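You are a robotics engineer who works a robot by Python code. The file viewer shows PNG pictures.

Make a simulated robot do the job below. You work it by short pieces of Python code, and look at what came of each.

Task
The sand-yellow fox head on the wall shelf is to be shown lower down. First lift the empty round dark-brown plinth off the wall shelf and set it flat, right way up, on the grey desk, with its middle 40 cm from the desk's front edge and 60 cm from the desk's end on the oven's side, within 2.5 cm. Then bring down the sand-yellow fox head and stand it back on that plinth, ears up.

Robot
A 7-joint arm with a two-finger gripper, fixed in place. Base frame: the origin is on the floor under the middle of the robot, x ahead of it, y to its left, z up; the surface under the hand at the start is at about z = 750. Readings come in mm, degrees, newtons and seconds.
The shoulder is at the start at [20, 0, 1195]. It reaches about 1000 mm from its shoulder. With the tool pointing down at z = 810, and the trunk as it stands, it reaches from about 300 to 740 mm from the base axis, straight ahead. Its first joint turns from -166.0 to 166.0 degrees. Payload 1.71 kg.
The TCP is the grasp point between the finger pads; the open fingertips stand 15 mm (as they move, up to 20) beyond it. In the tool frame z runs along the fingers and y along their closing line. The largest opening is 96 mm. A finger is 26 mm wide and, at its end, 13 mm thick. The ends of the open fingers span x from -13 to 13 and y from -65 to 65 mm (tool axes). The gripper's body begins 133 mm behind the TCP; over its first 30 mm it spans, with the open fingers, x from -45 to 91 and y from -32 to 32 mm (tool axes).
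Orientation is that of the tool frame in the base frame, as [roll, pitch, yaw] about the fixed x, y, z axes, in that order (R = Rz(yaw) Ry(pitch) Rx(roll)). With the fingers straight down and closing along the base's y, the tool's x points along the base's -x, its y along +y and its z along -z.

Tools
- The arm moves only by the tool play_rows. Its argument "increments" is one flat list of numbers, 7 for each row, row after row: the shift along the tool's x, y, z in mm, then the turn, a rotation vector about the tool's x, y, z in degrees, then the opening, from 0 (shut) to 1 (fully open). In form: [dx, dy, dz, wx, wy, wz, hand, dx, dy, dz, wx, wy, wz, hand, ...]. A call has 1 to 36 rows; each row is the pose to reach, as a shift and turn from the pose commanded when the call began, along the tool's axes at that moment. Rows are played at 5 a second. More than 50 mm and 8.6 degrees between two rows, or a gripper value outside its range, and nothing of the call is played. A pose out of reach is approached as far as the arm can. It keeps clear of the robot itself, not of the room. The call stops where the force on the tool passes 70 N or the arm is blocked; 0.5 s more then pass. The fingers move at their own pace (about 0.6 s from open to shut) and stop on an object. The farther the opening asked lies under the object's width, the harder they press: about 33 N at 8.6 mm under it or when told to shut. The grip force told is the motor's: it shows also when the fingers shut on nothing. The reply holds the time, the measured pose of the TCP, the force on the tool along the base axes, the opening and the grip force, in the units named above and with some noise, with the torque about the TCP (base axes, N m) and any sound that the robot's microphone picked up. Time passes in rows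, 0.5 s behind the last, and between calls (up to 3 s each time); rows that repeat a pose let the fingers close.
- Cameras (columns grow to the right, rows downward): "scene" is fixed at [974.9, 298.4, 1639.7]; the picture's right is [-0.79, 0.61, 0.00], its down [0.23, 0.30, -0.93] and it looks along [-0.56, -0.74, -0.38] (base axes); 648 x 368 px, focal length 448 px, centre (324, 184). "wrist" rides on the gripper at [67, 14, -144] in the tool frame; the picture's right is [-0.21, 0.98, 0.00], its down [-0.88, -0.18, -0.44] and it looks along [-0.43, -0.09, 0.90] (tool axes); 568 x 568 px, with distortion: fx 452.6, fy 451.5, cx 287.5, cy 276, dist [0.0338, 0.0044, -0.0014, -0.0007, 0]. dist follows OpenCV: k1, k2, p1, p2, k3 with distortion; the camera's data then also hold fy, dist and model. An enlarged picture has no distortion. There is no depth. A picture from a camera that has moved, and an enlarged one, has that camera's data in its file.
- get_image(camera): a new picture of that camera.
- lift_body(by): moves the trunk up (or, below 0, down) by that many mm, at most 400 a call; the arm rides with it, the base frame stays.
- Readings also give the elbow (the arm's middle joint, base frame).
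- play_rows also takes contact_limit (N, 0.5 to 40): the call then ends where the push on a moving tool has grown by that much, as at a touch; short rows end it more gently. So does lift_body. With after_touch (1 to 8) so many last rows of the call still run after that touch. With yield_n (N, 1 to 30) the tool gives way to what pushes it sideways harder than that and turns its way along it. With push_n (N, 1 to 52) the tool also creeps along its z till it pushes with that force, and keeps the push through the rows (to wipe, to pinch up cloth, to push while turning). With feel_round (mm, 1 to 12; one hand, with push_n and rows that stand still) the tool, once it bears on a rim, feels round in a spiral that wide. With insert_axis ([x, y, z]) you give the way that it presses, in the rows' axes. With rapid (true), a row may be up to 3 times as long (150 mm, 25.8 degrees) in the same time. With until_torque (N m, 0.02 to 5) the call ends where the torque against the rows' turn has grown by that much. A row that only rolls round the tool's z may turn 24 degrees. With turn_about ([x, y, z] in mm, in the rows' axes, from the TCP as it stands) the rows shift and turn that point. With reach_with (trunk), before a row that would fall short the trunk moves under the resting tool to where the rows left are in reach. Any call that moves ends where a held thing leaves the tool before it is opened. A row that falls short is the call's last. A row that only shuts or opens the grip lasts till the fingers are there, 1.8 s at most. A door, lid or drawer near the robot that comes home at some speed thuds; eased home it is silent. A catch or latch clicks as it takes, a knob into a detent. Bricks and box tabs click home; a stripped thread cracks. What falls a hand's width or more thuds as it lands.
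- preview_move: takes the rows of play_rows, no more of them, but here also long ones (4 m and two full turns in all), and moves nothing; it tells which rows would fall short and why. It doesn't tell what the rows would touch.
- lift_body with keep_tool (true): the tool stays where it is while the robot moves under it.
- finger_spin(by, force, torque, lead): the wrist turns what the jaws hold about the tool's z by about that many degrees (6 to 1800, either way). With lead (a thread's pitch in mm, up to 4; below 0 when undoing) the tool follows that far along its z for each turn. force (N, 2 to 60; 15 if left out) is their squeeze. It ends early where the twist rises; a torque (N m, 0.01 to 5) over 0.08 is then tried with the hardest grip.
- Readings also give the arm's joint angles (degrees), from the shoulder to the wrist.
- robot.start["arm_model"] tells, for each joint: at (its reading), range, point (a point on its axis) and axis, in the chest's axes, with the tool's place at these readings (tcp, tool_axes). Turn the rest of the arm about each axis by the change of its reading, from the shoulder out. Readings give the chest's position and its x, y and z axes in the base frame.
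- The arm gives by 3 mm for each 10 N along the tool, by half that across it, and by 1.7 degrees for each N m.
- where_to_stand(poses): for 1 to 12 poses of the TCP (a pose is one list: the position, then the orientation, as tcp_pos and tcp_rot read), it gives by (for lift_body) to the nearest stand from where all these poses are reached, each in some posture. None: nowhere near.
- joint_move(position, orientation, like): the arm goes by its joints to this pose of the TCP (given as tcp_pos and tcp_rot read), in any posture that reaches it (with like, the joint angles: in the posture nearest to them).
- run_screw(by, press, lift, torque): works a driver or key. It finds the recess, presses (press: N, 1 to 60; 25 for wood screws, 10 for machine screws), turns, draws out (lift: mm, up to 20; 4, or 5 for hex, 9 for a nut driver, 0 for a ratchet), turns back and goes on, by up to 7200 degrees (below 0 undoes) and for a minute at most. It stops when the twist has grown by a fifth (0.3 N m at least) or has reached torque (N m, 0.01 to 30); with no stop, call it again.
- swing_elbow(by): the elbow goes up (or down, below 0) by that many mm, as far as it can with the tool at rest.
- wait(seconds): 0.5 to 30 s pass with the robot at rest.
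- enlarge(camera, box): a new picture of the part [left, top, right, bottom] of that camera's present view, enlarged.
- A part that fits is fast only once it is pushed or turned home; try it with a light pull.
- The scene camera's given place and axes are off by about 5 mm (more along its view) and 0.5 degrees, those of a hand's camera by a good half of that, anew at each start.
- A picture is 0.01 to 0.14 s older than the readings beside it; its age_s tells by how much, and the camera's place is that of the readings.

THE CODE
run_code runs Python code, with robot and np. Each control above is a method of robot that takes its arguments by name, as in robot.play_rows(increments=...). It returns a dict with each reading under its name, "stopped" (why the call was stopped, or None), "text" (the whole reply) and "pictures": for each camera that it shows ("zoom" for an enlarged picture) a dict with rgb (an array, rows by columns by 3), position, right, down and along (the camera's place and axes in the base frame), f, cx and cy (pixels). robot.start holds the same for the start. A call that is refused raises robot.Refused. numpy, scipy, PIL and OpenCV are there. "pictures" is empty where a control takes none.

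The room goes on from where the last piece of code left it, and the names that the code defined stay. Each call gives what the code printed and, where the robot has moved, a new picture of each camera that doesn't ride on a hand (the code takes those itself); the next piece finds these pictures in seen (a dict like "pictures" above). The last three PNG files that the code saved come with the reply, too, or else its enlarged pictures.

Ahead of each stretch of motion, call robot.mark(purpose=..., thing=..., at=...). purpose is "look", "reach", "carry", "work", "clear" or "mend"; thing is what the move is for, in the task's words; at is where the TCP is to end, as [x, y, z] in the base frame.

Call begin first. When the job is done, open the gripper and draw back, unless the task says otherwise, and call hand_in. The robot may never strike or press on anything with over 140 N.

Request:
begin()

```text
The code runs in /workdir/runs/start0.
t: 0.0
tcp_pos: [73.3, -431.5, 1492.0]
tcp_rot: [-179.7, -0.1, 179.9]
ft_force: [-0.4, 0.8, -0.6]
wrist_torque: [0.03, -0.02, -0.02]
finger_gap: 95.9
grip_force: 0.1
joint angles: [83.6, 15.0, -4.9, 50.3, 2.4, 114.6, -87.3]
elbow: [32.9, -141.5, 1573.7]
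trunk travel left (down, up): [-275.0, 111.0]
chest position: [19.3, -0.9, 1194.9]
chest axes: [[0.9999, 0.0002, -0.0165], [-0.0002, 1.0, 0.0001], [0.0165, -0.0001, 0.9999]]
at 0 s; pictures: scene
```

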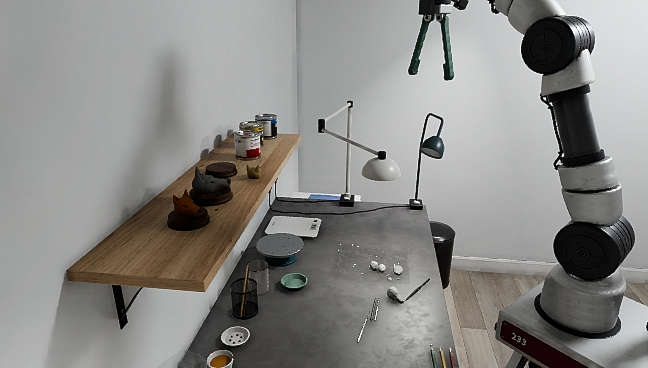

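```python
from PIL import Image
import json
print({k:v for k,v in robot.start.items() if k not in('pictures','text')})
print(robot.start['pictures'].keys())
def save(p,name,scale=1):
    im=Image.fromarray(np.array(p['rgb']).astype(np.uint8))
    if scale!=1: im=im.resize((int(im.width*scale),int(im.height*scale)),Image.LANCZOS)
    im.save(name)
def meta(p): return {k:v for k,v in p.items() if k!='rgb'}
s0=robot.get_image(camera='scene')['pictures']['scene']; print(meta(s0))
w0=robot.get_image(camera='wrist')['pictures']['wrist']; print(meta(w0))
save(s0,'s0.png',2); save(w0,'w0.png',2)
z=robot.enlarge(camera='scene',box=[150,100,310,240])['pictures']['zoom']; print(meta(z), z['rgb'].shape); save(z,'z0.png')
z0=z
```

```text
{'stopped': None, 't': 0.0, 'tcp_pos': [73.3, -431.5, 1492.0], 'tcp_rot': [-179.7, -0.1, 179.9], 'ft_force': [-0.4, 0.8, -0.6], 'wrist_torque': [0.03, -0.02, -0.02], 'finger_gap': 95.9, 'grip_force': 0.1, 'joint angles': [83.6, 15.0, -4.9, 50.3, 2.4, 114.6, -87.3], 'elbow': [32.9, -141.5, 1573.7], 'trunk travel left (down, up)': [-275.0, 111.0], 'chest position': [19.3, -0.9, 1194.9], 'chest axes': [[0.9999, 0.0002, -0.0165], [-0.0002, 1.0, 0.0001], [0.0165, -0.0001, 0.9999]], 'arm_model': {'at': [83.57, 14.98, -4.9, 50.29, 2.39, 114.58, -87.28], 'range': [[-164.0, 164.0], [-84.0, 118.0], [-147.0, 147.0], [2.0, 147.0], [-164.0, 164.0], [-115.0, 115.0], [-172.0, 172.0]], 'point': [[3.1, 0.1, -168.9], [0.3, 0.1, 0.5], [1.9, -30.9, 117.2], [6.6, -140.4, 379.6], [9.5, -222.2, 459.9], [16.2, -430.4, 556.2], [18.5, -430.6, 486.3]], 'axis': [[0.0165, -0.0001, -0.9999], [0.9936, 0.112, 0.0163], [0.013, -0.2567, 0.9664], [0.9995, 0.0297, -0.0056], [0.0293, -0.9071, 0.4198], [0.9984, 0.0472, 0.0322], [0.0324, -0.003, -0.9995]], 'slides': [False, False, False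, False, False, False, False], 'tcp': [24.6, -431.1, 299.4], 'tool_axes': [[-0.9995, 0.0002, -0.0324], [0.0003, 1.0, -0.003], [0.0324, -0.003, -0.9995]]}}
dict_keys(['scene', 'wrist'])
{'position': array([ 974.9,  298.4, 1639.7]), 'right': array([-0.7941,  0.6077,  0.    ]), 'down': array([ 0.2298,  0.3002, -0.9258]), 'along': array([-0.5626, -0.7352, -0.3781]), 'f': 447.8, 'cx': 324.0, 'cy': 184.0, 'age_s': 0.035}
{'position': array([   6.2, -417. , 1635.5]), 'right': array([ 0.207 ,  0.9783, -0.002 ]), 'down': array([ 0.8767, -0.1844,  0.4444]), 'along': array([ 0.4343, -0.0937, -0.8958]), 'f': 452.6, 'cx': 287.5, 'cy': 276.0, 'fy': 451.5, 'dist': array([ 0.0338,  0.0044, -0.0014, -0.0007,  0.    ]), 'model': 'radial', 'age_s': 0.027}
{'position': array([ 974.9,  298.4, 1639.7]), 'right': array([-0.7941,  0.6077,  0.    ]), 'down': array([ 0.2298,  0.3002, -0.9258]), 'along': array([-0.5626, -0.7352, -0.3781]), 'f': 1177.2, 'cx': 571.1, 'cy': 220.8, 'age_s': 0.035} (368, 648, 3)
at 0 s; pictures: s0.png, w0.png, z0.png
```

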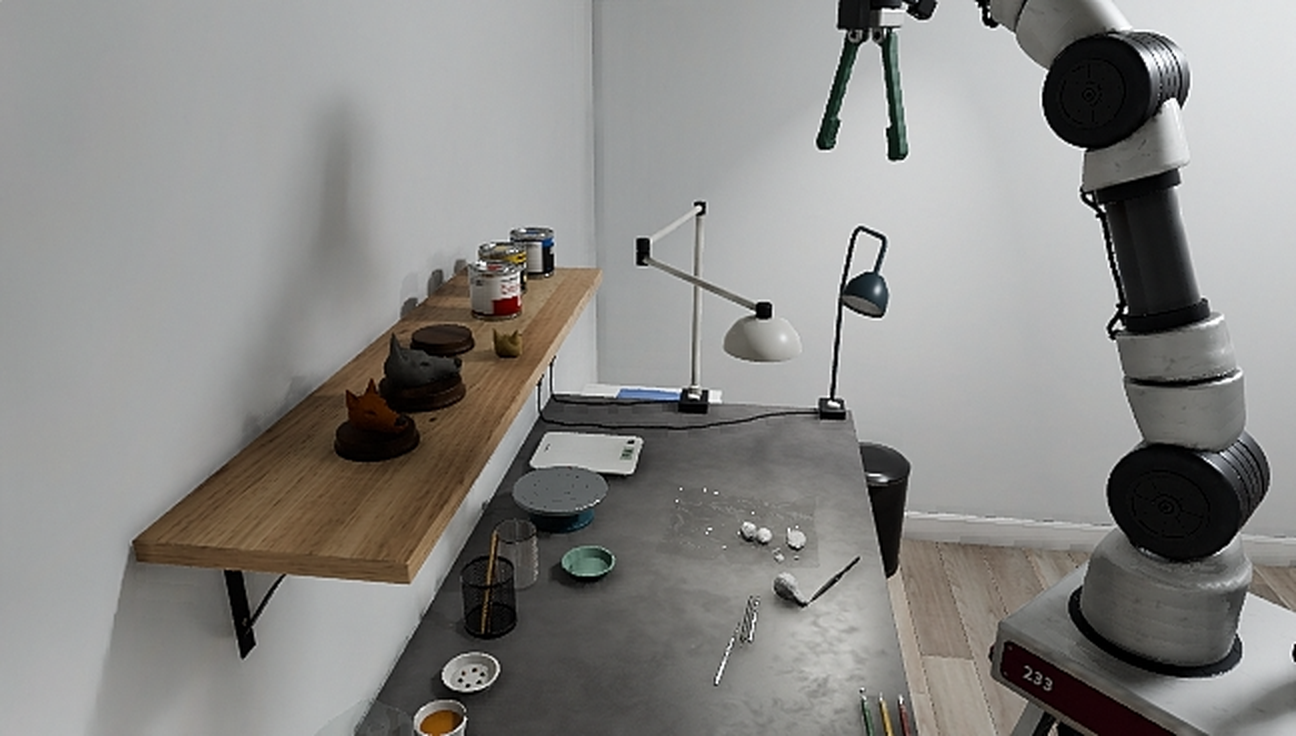

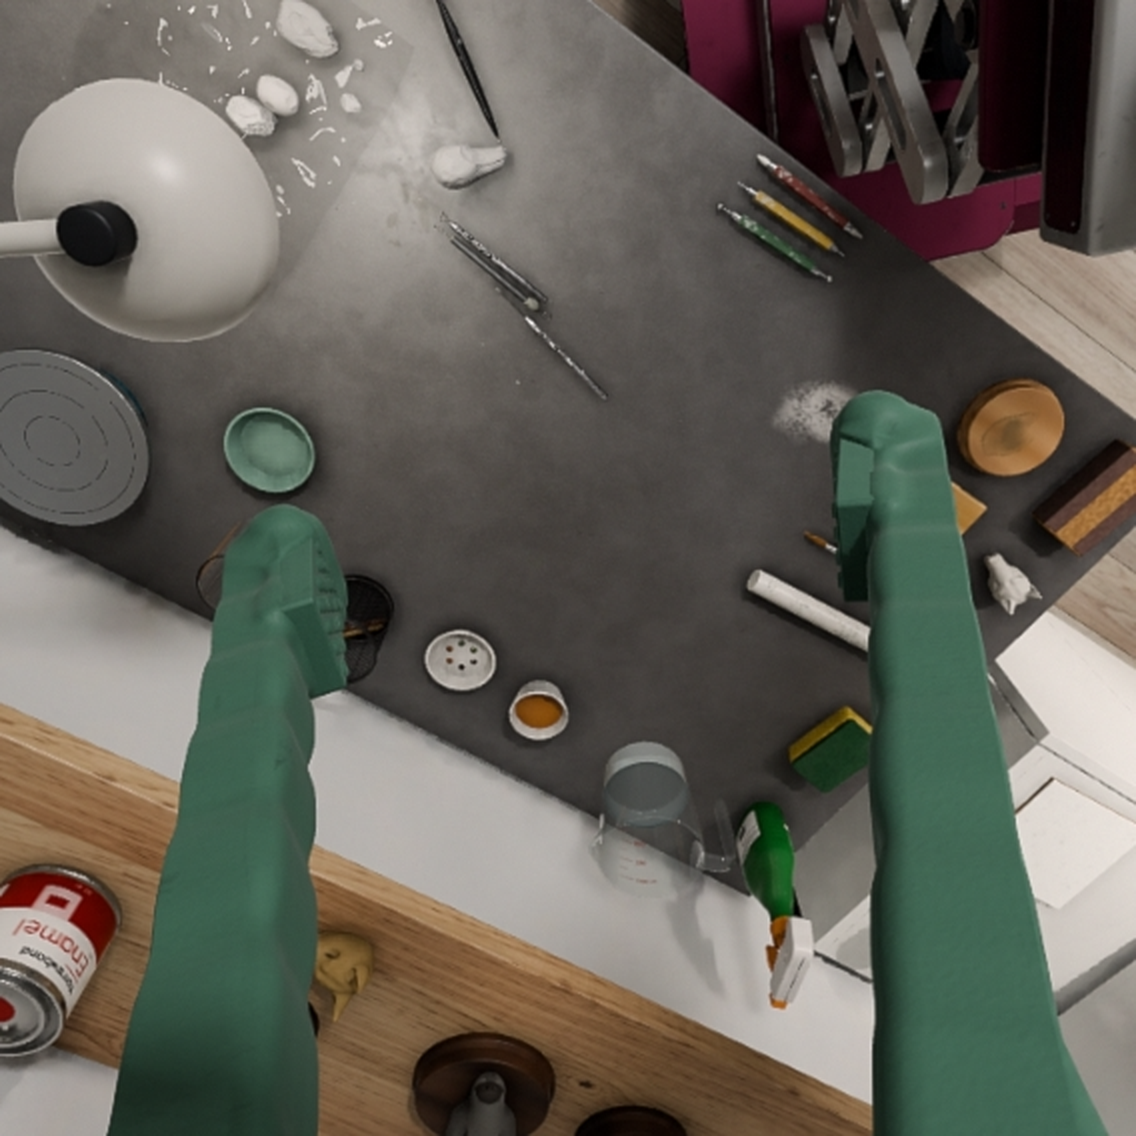

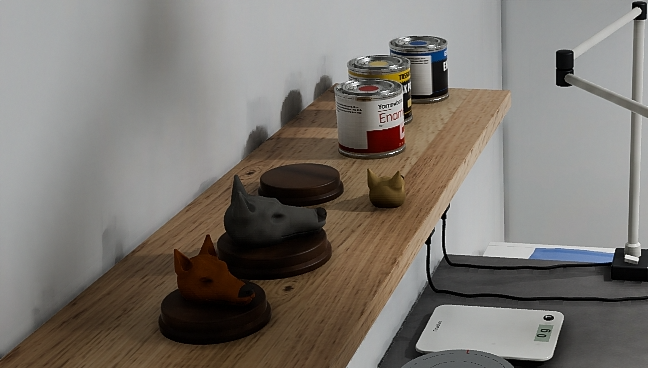

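```python
import cv2
from scipy.spatial.transform import Rotation as Rot
np.set_printoptions(precision=2,suppress=True)
def ray(p,u,v):
    fx=p['f']; fy=p.get('fy',fx)
    if 'dist' in p and p['dist'] is not None:
        K=np.array([[fx,0,p['cx']],[0,fy,p['cy']],[0,0,1]])
        x,y=cv2.undistortPoints(np.array([[[u,v]]],float),K,np.array(p['dist'],float))[0,0]
    else: x=(u-p['cx'])/fx; y=(v-p['cy'])/fy
    d=np.array(p['along'])+x*np.array(p['right'])+y*np.array(p['down'])
    return np.array(p['position'],float), d/np.linalg.norm(d)
def onz(p,u,v,z):
    o,d=ray(p,u,v); return o+d*(z-o[2])/d[2]
def proj(p,X):
    X=np.atleast_2d(np.array(X,float))-p['position']
    c=np.stack([X@p['right'],X@p['down'],X@p['along']],1)
    fx=p['f']; fy=p.get('fy',fx)
    K=np.array([[fx,0,p['cx']],[0,fy,p['cy']],[0,0,1]])
    d=np.array(p['dist'],float) if 'dist' in p else np.zeros(5)
    return cv2.projectPoints(c,np.zeros(3),np.zeros(3),K,d)[0][:,0]
def tri(*obs):
    A=np.zeros((3,3));b=np.zeros(3);rs=[]
    for p,u,v in obs:
        o,d=ray(p,u,v);M=np.eye(3)-np.outer(d,d);A+=M;b+=M@o;rs.append((o,M))
    X=np.linalg.solve(A,b)
    return X,[round(float(np.linalg.norm(M@(X-o))),1) for o,M in rs]
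def zoom(cam,box,name=None,scale=1):
    z=robot.enlarge(camera=cam,box=box)['pictures']['zoom']
    if name: save(z,name,scale)
    return z
z1=zoom('scene',[190,140,290,197],'z1.png',2)
z2=zoom('wrist',[130,440,240,550],'z2.png',2)
z3=zoom('wrist',[368,200,568,520],'z3.png',2)
print(meta(z1),meta(z2),meta(z3))
for n,(u,v) in dict(f1=(590,0),f2=(930,265),f3=(1136,420),e1=(1136,525),e2=(995,660),e3=(800,848),b1=(350,690),b2=(600,818),b3=(0,522)).items(): print(n,onz(w0,u/2,v/2,750))
for n,(u,v) in dict(f1=(850,412),f2=(915,736),b1=(550,402),b2=(360,725)).items(): print(n,onz(s0,u/2,v/2,750))
print('green bowl',tri((s0,294,281),(w0,134.5,225)))
print('white', tri((s0,235.5,335),(w0,230,330)))
print('tool tip', tri((s0,358,342),(w0,303,199)))
print('tool tip', tri((s0,404.5,301.5),(w0,249,68)))
print('fox', tri((s0,254,173),(w0,172,482)))
```

```text
{'position': array([ 974.9,  298.4, 1639.7]), 'right': array([-0.79,  0.61,  0.  ]), 'down': array([ 0.23,  0.3 , -0.93]), 'along': array([-0.56, -0.74, -0.38]), 'f': 2891.3, 'cx': 866.3, 'cy': 284.1, 'age_s': 0.035} {'position': array([   6.2, -417. , 1635.5]), 'right': array([ 0.21,  0.98, -0.  ]), 'down': array([ 0.88, -0.18,  0.44]), 'along': array([ 0.43, -0.09, -0.9 ]), 'f': 2352.2, 'cx': 811.5, 'cy': -846.4, 'age_s': 0.027} {'position': array([   6.2, -417. , 1635.5]), 'right': array([ 0.21,  0.98, -0.  ]), 'down': array([ 0.88, -0.18,  0.44]), 'along': array([ 0.43, -0.09, -0.9 ]), 'f': 807.3, 'cx': 50.3, 'cy': 135.4, 'age_s': 0.027}
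f1 [ -62.37 -391.47  750.  ]
f2 [ 210.36 -122.48  750.  ]
f3 [407.05  72.57 750.  ]
e1 [527.45  79.99 750.  ]
e2 [671.67 -65.13 750.  ]
e3 [ 916.05 -312.95  750.  ]
b1 [ 559.11 -806.77  750.  ]
b2 [ 813.77 -556.92  750.  ]
b3 [  275.67 -1098.82   750.  ]
f1 [-559.28 -926.95  750.  ]
f2 [ 148.06 -206.77  750.  ]
b1 [  -30.49 -1403.08   750.  ]
b2 [ 718.12 -667.29  750.  ]
green bowl (array([ 260.64, -800.69,  741.28]), [3.7, 3.7])
white (array([ 549.67, -672.68,  747.1 ]), [3.2, 3.2])
tool tip (array([ 278.75, -446.26,  736.02]), [3.2, 3.2])
tool tip (array([  24.38, -498.61,  728.17]), [7.1, 7.1])
fox (array([ 462.85, -666.18, 1229.58]), [0.9, 0.9])
at 0 s; pictures: z1.png, z2.png, z3.png
```

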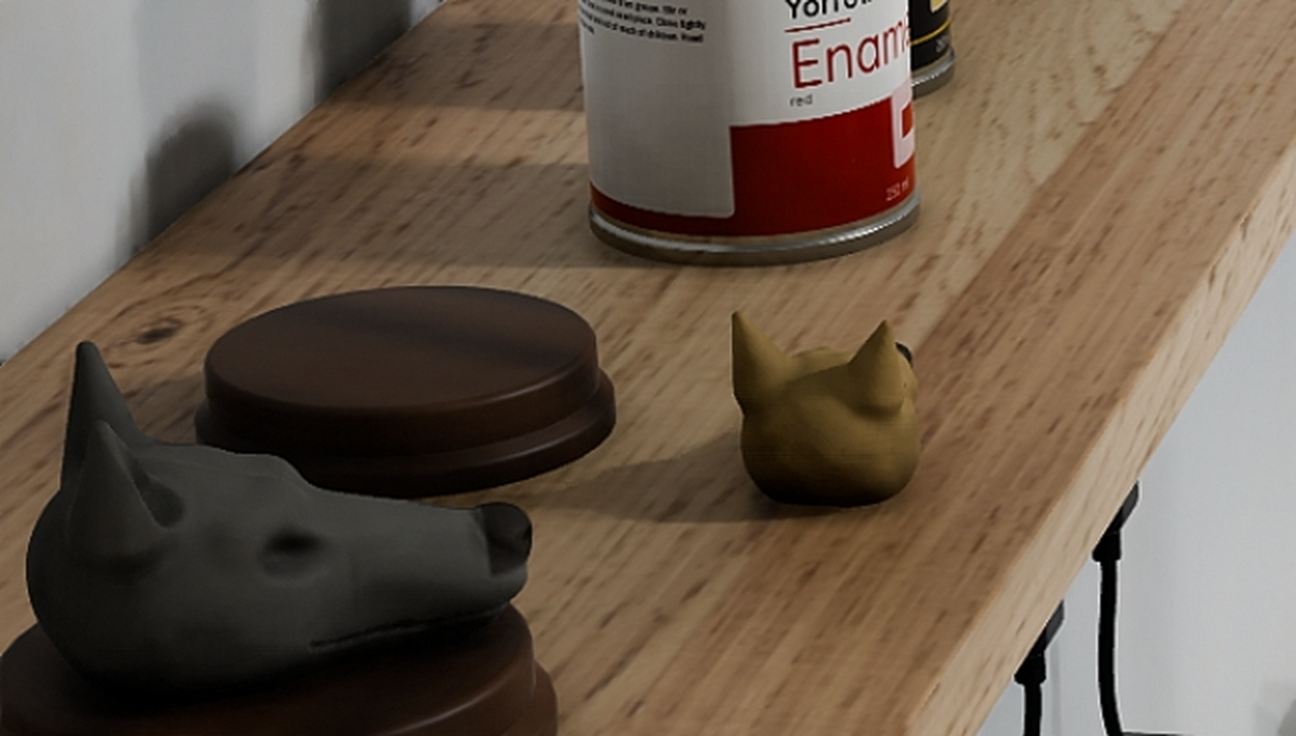

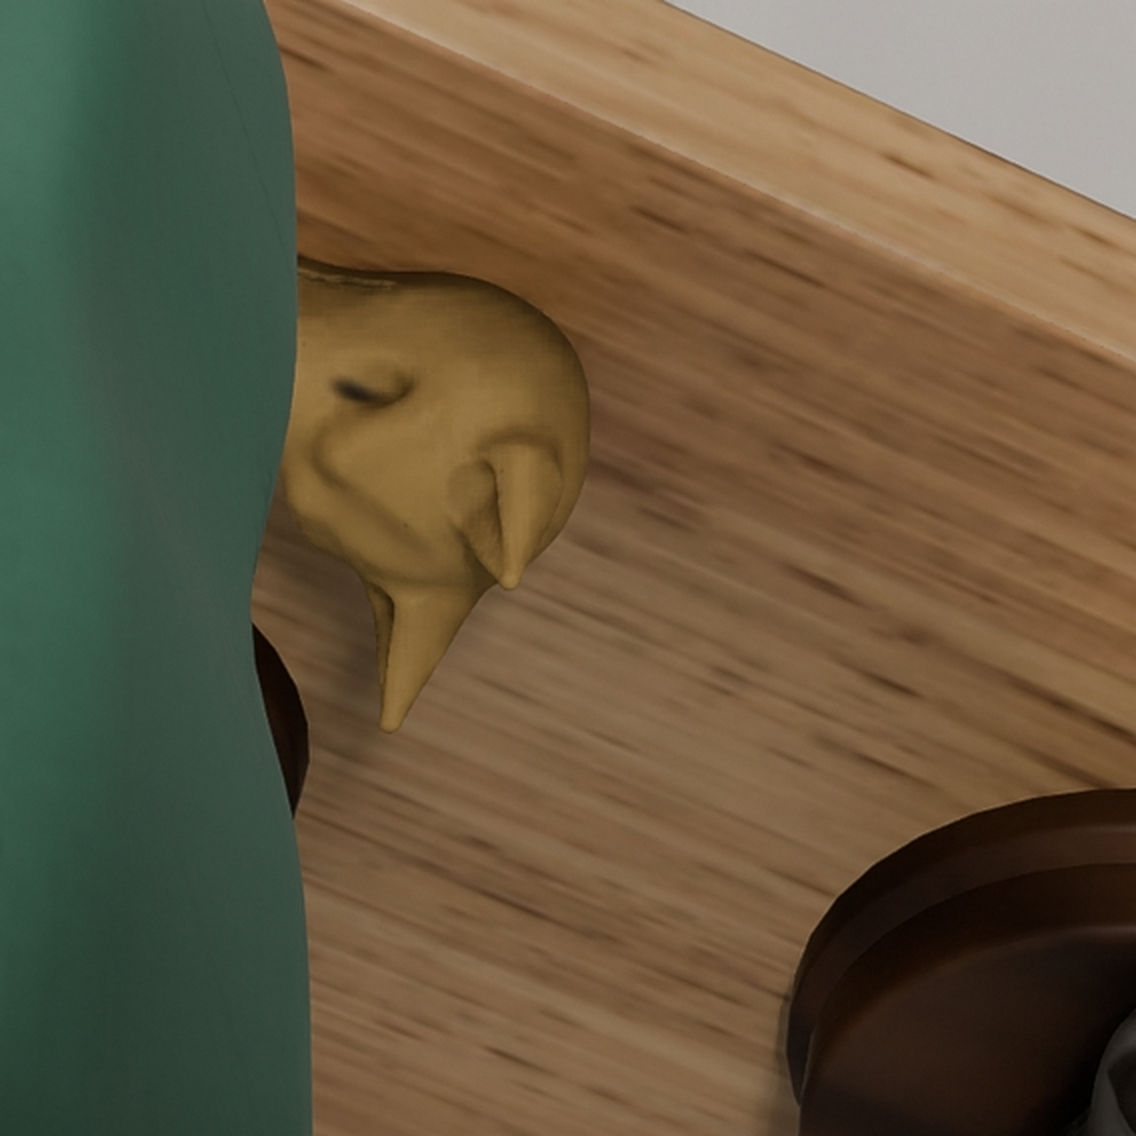

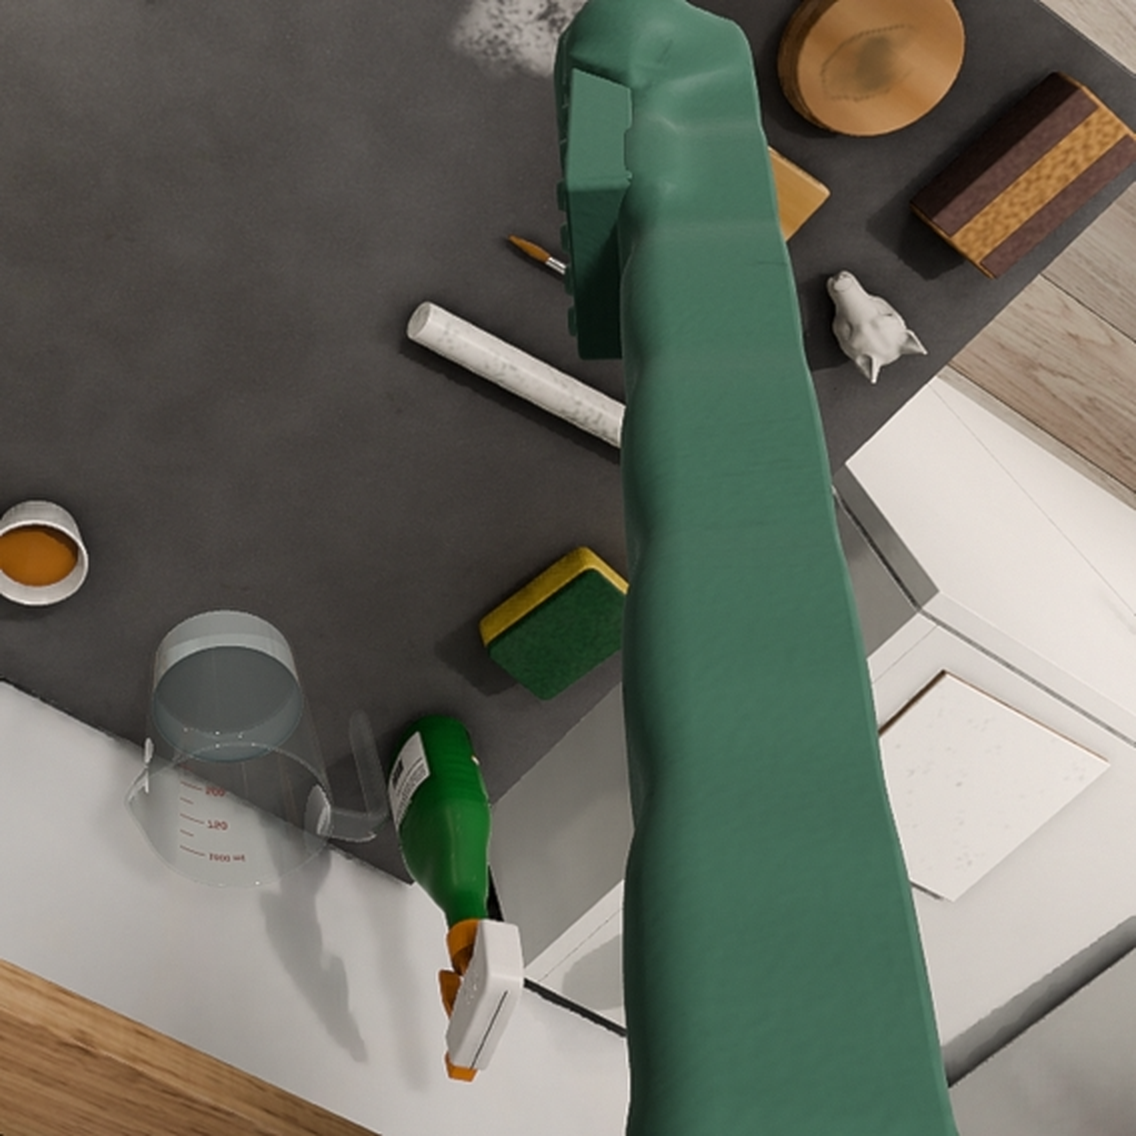

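```python
z4=zoom('scene',[260,160,460,272],'z4.png',2)
z5=zoom('wrist',[428,400,568,568],'z5.png',2)
z6=zoom('wrist',[170,440,400,568],'z6.png',2)
```

```text
at 0 s; pictures: z4.png, z5.png, z6.png
```

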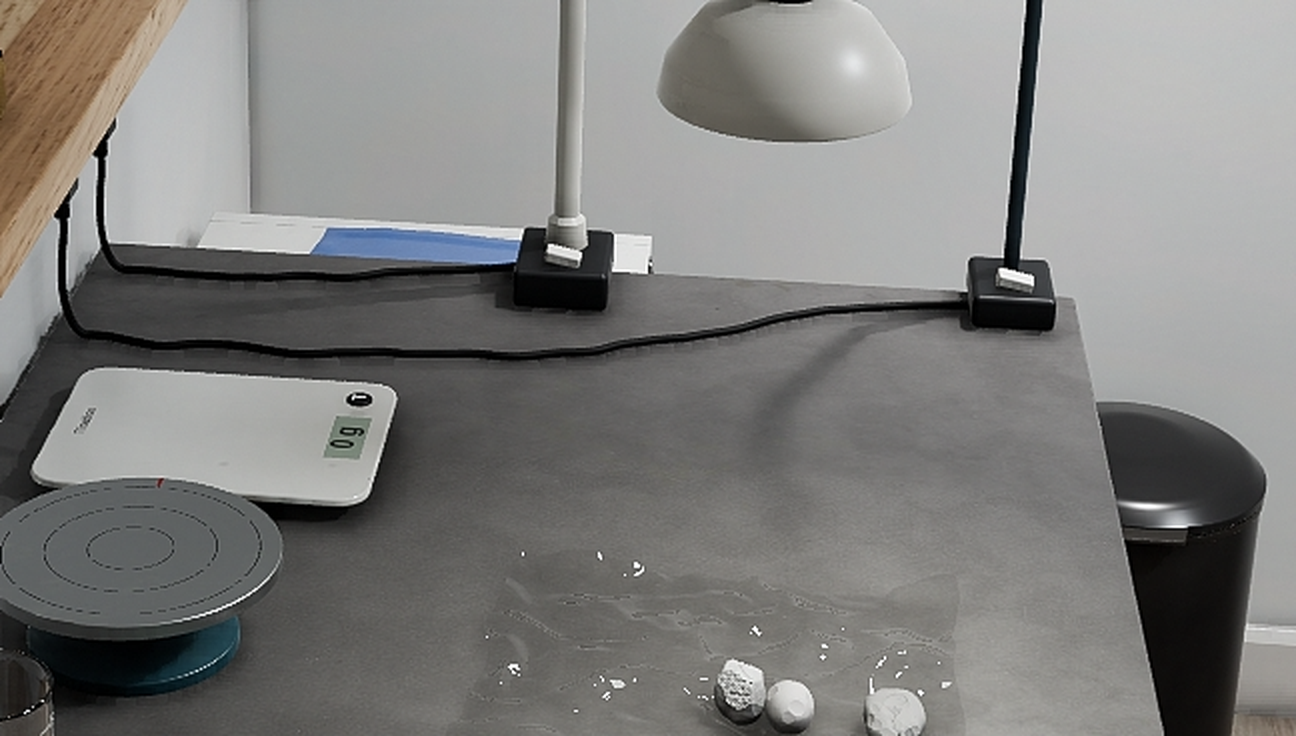

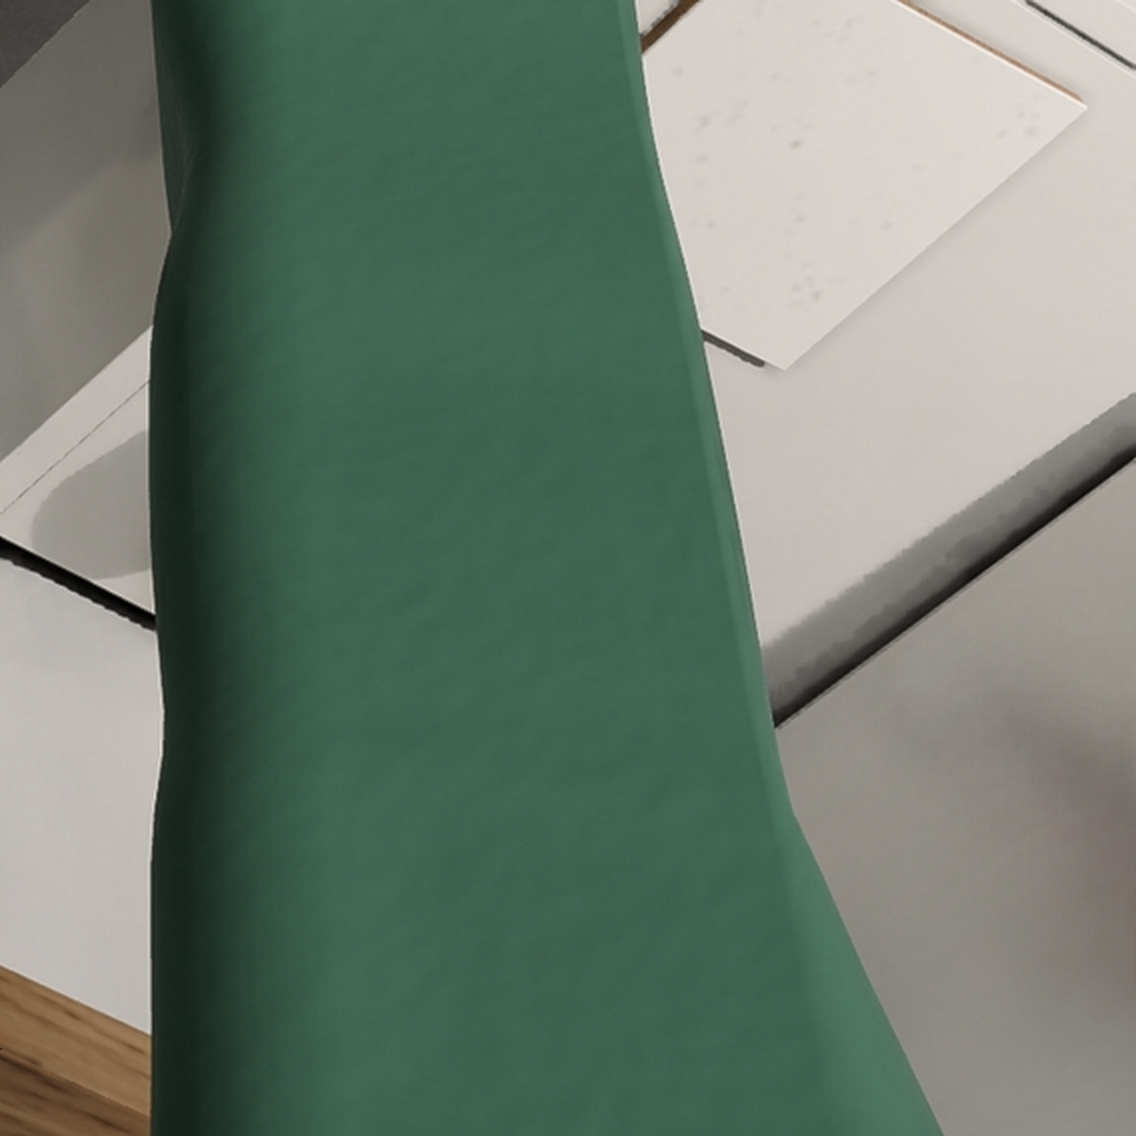

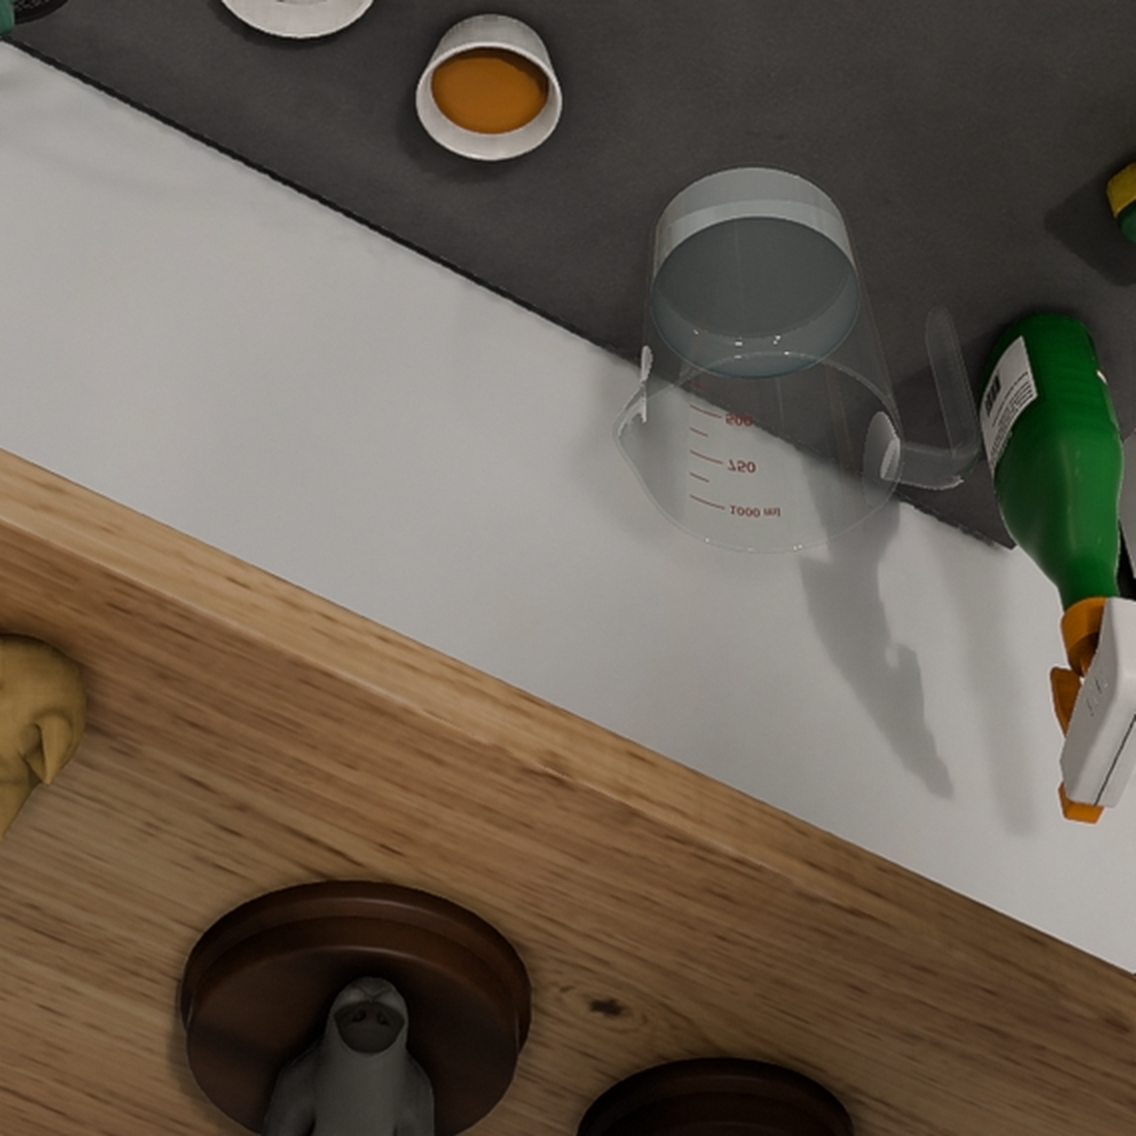

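```python
print('ear wall',tri((z1,737/2,312/2),(z2,390/2,731/2)))
print('ear front',tri((z1,886/2,321/2),(z2,510/2,587/2)))
print('knot',tri((z0,287,288),(z6,605/2,1006/2)))
zs=1213
for n,(u,v) in dict(L=(195,425),R=(616,412),F=(410,499)).items(): print(n,onz(z1,u/2,v/2,zs+(5 if n!='F' else 0)))
for zz in (1230,1235,1240):
  print(zz,[onz(z1,u/2,v/2,zz) for u,v in [(205,362),(596,340),(410,286),(400,414)]])
for n,(u,v) in dict(c1=(410,565),c2=(134,541),c3=(602,268)).items(): print(n,onz(s0,u/2,v/2,zs))
print('shelf edge', onz(z2,330/2,5/2,zs), onz(z2,1130/2,358/2,zs), onz(z6,800/2,885/2,zs))
print('can', onz(z1,588/2,215/2,zs),onz(z1,920/2,208/2,zs), tri((z0,368,88),(w0,2,505)))
print('wolf plinth', onz(z6,180/2,1000/2,zs+5),onz(z6,530/2,1005/2,zs+5))
print('lamp top', tri((s0,382,152),(w0,45,117)))
print('wolf nose', tri((z1,520/2,530/2),(z6,370/2,1025/2)))
```

```text
ear wall (array([ 479.54, -670.4 , 1256.63]), [0.3, 0.3])
ear front (array([ 458.54, -648.56, 1256.31]), [0.4, 0.4])
knot (array([ 626.56, -541.91, 1219.92]), [1.0, 1.0])
L [ 550.87 -775.19 1218.  ]
R [ 478.7  -729.48 1218.  ]
F [ 528.78 -722.12 1213.  ]
1230 [array([ 546.29, -777.76, 1230.  ]), array([ 476.42, -740.94, 1230.  ]), array([ 492.26, -795.44, 1230.  ]), array([ 527.74, -725.52, 1230.  ])]
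1235 [array([ 551.52, -764.63, 1235.  ]), array([ 482.5 , -728.26, 1235.  ]), array([ 498.15, -782.09, 1235.  ]), array([ 533.2 , -713.03, 1235.  ])]
1240 [array([ 556.75, -751.49, 1240.  ]), array([ 488.58, -715.57, 1240.  ]), array([ 504.04, -768.74, 1240.  ]), array([ 538.65, -700.53, 1240.  ])]
c1 [ 754.1  -310.88 1213.  ]
c2 [ 927.04 -487.66 1213.  ]
c3 [ 124.58 -944.03 1213.  ]
shelf edge [ 405.09 -663.72 1213.  ] [ 484.64 -583.51 1213.  ] [ 593.75 -478.03 1213.  ]
can [ 418.29 -861.16 1213.  ] [ 355.26 -819.24 1213.  ] (array([ 392.59, -827.52, 1286.06]), [1.1, 1.1])
wolf plinth [ 599.99 -662.4  1218.  ] [ 623.03 -563.06 1218.  ]
lamp top (array([  17.77, -647.31, 1201.18]), [4.6, 4.6])
wolf nose (array([ 565.2 , -592.91, 1256.51]), [0.3, 0.3])
at 0 s; pictures: none, as the robot has not moved
```

```python
z7=zoom('scene',[370,0,520,85],'z7.png',2)
z8=zoom('scene',[200,155,245,185],'z8.png',2)
print(meta(z8))
from scipy.optimize import least_squares
from PIL import ImageDraw
def circ(c,r,z,n=360):
    a=np.linspace(0,2*np.pi,n); return np.stack([c[0]+r*np.cos(a),c[1]+r*np.sin(a),np.full(n,z)],1)
def overlay(p,curves,name,scale=2):
    im=Image.fromarray(np.array(p['rgb']).astype(np.uint8)); im=im.resize((im.width*scale,im.height*scale),Image.LANCZOS)
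    d=ImageDraw.Draw(im)
    for C in curves:
        q=proj(p,C)*scale
        if len(q)==1: d.ellipse([q[0,0]-3,q[0,1]-3,q[0,0]+3,q[0,1]+3],outline=(255,0,0))
        else: d.line([tuple(x) for x in q],fill=(0,255,255),width=1)
    im.save(name)
top=np.array([(205,365),(596,340),(410,286),(400,412),(300,298),(520,294),(280,405),(520,392)])/2
bot=np.array([(410,499),(500,486),(570,462),(614,425)])/2
def res(x):
    r=[np.linalg.norm(onz(z1,u,v,x[2])[:2]-x[:2])-x[3] for u,v in top]
    r+=[np.linalg.norm(onz(z1,u,v,1220)[:2]-x[:2])-x[4] for u,v in bot]
    return r
f=least_squares(res,[520,-735,1240,38,42]); print(f.x,f.fun)
x=f.x
overlay(z1,[circ(x,x[3],x[2]),circ(x,x[4],1220),circ(x,x[4],1228)],'o1.png')
```

```text
{'position': array([ 974.9,  298.4, 1639.7]), 'right': array([-0.79,  0.61,  0.  ]), 'down': array([ 0.23,  0.3 , -0.93]), 'along': array([-0.56, -0.74, -0.38]), 'f': 5493.4, 'cx': 1569.1, 'cy': 355.7, 'age_s': 0.035}
[ 518.52 -743.41 1237.06   38.46   42.2 ] [ 0.11  0.77 -0.76 -0.24  1.84 -1.51 -1.07  0.86 -0.3   0.21  0.18 -0.09]
at 0 s; pictures: z7.png, z8.png, o1.png
```

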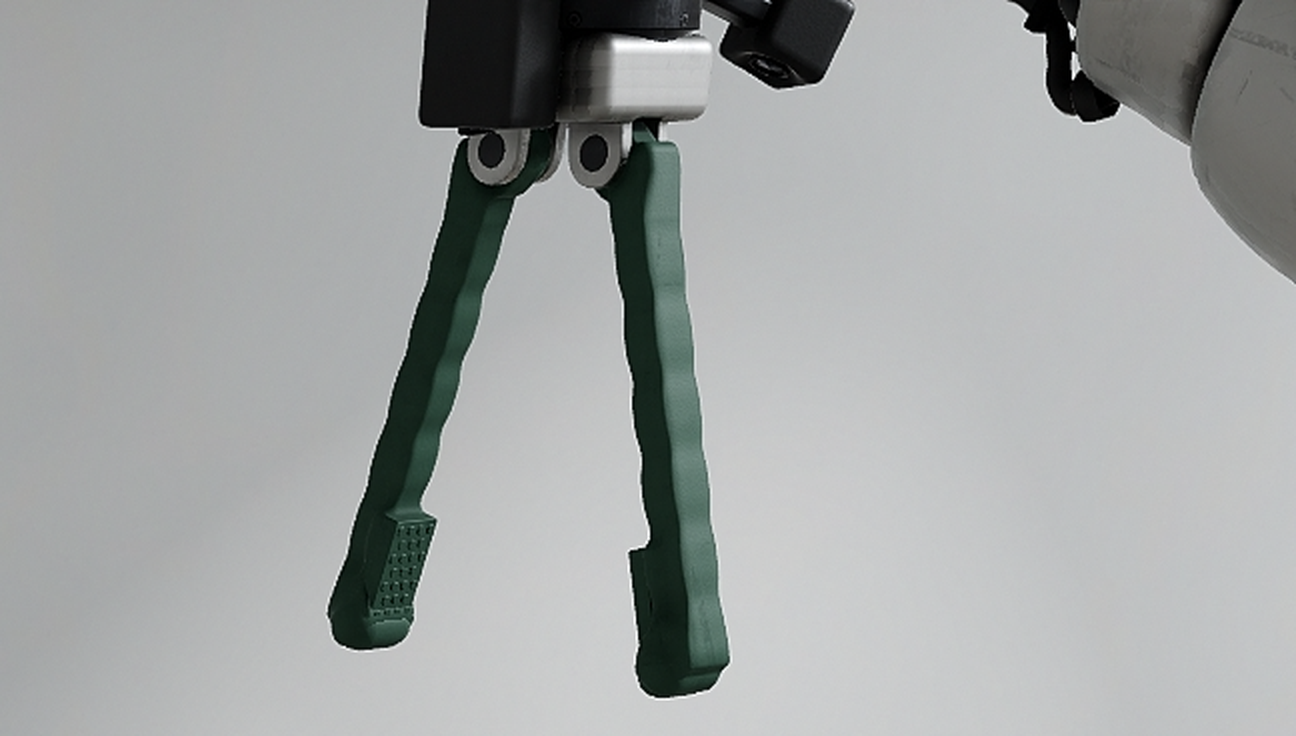

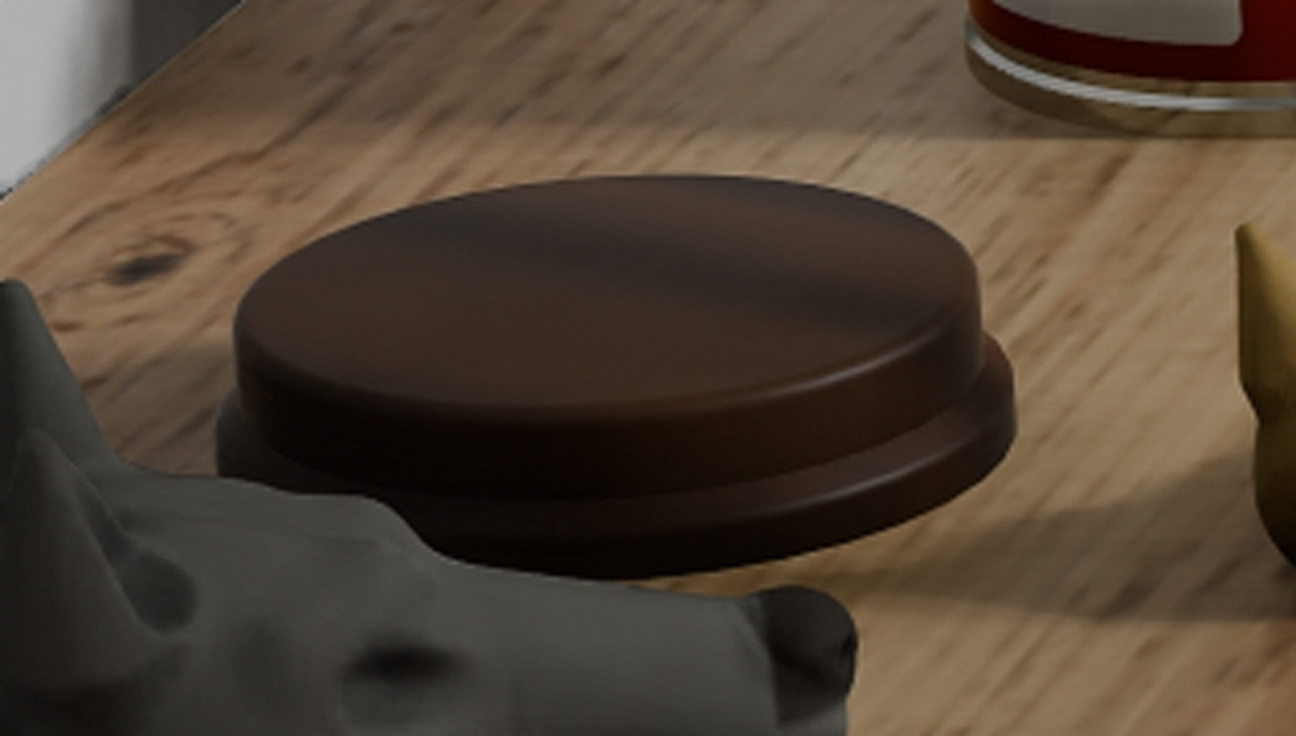

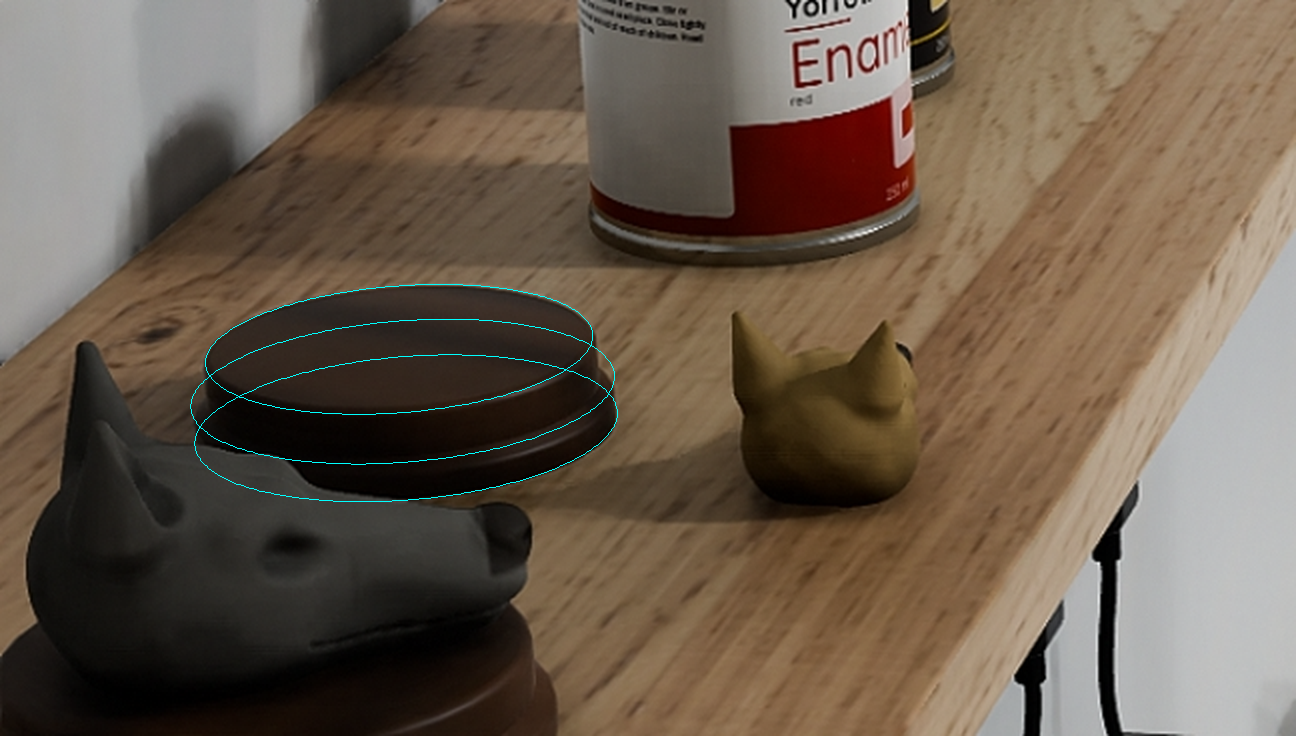

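```python
C0=np.array([471.,136.]); eD=np.array([0.703,-0.711]); eL=np.array([-0.711,-0.703])
def desk(X): X=np.array(X)[:2]-C0; return np.array([X@eD,X@eL])
for zz in (650,700,750,800): print(zz, desk(onz(z5,2,272,zz)), onz(z5,775/2,727/2,zz), desk(onz(z5,775/2,727/2,zz)),onz(z5,567,229,zz),desk(onz(z5,567,229,zz)))
for zz in (500,550,600,650): print('far',zz, desk(onz(z4,215/2,212/2,zz)), desk(onz(z4,652/2,236/2,zz)))
def Rtool(az,tilt,spin=0):
    a=np.radians(az);t=np.radians(tilt);h=np.array([np.cos(a),np.sin(a),0]);up=np.array([0,0,1.])
    zt=np.sin(t)*h-np.cos(t)*up; xt=-np.cos(t)*h-np.sin(t)*up; yt=np.cross(zt,xt)
    return Rot.from_matrix(np.stack([xt,yt,zt],1))*Rot.from_euler('z',spin,degrees=True)
def rpy(R): return R.as_euler('xyz',degrees=True)
def pose(p,R): return [float(x) for x in list(p)+list(rpy(R))]
for t in (30,35,38,40,45,50):
    R=Rtool(-56,t)
    r=robot.where_to_stand(poses=[pose([518,-743,1238],R),pose([505,-724,1290],R),pose([325,-570,768],R)])
    print(t,r['text'])
R0=Rot.from_euler('xyz',robot.start['tcp_rot'],degrees=True);P0=np.array(robot.start['tcp_pos'])
def T(pts,P=P0,R=R0): return P+R.apply(np.array(pts,float))
cs=[]
for s in (1,-1):
    cs.append(T([[-13,48*s,-15],[-13,48*s,15],[13,48*s,15],[13,48*s,-15],[-13,48*s,-15]])); cs.append(T([[0,48*s,0]]))
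overlay(z7,cs,'o2.png'); overlay(w0,cs,'o3.png')
```

```text
650 [ 848.3  -261.18] [1452.07   61.72  650.  ] [ 742.51 -645.32] [1301.17  214.6   650.  ] [ 527.72 -645.51]
700 [ 808.63 -211.44] [1378.71   37.43  700.  ] [ 708.2  -576.09] [1235.47  182.56  700.  ] [ 504.32 -576.27]
750 [ 768.96 -161.69] [1305.36   13.14  750.  ] [ 673.9  -506.86] [1169.77  150.52  750.  ] [ 480.91 -507.03]
800 [ 729.29 -111.95] [1232.    -11.14  800.  ] [ 639.6  -437.63] [1104.06  118.47  800.  ] [ 457.51 -437.79]
far 500 [ 800.64 2129.86] [ 366.09 2130.17]
far 550 [ 775.99 2015.69] [ 360.51 2015.99]
far 600 [ 751.34 1901.52] [ 354.92 1901.81]
far 650 [ 726.69 1787.36] [ 349.34 1787.63]
30 by: None
35 by: None
38 by: None
40 by: None
45 by: None
50 by: 100.0
at 0 s; pictures: scene, o2.png, o3.png
```

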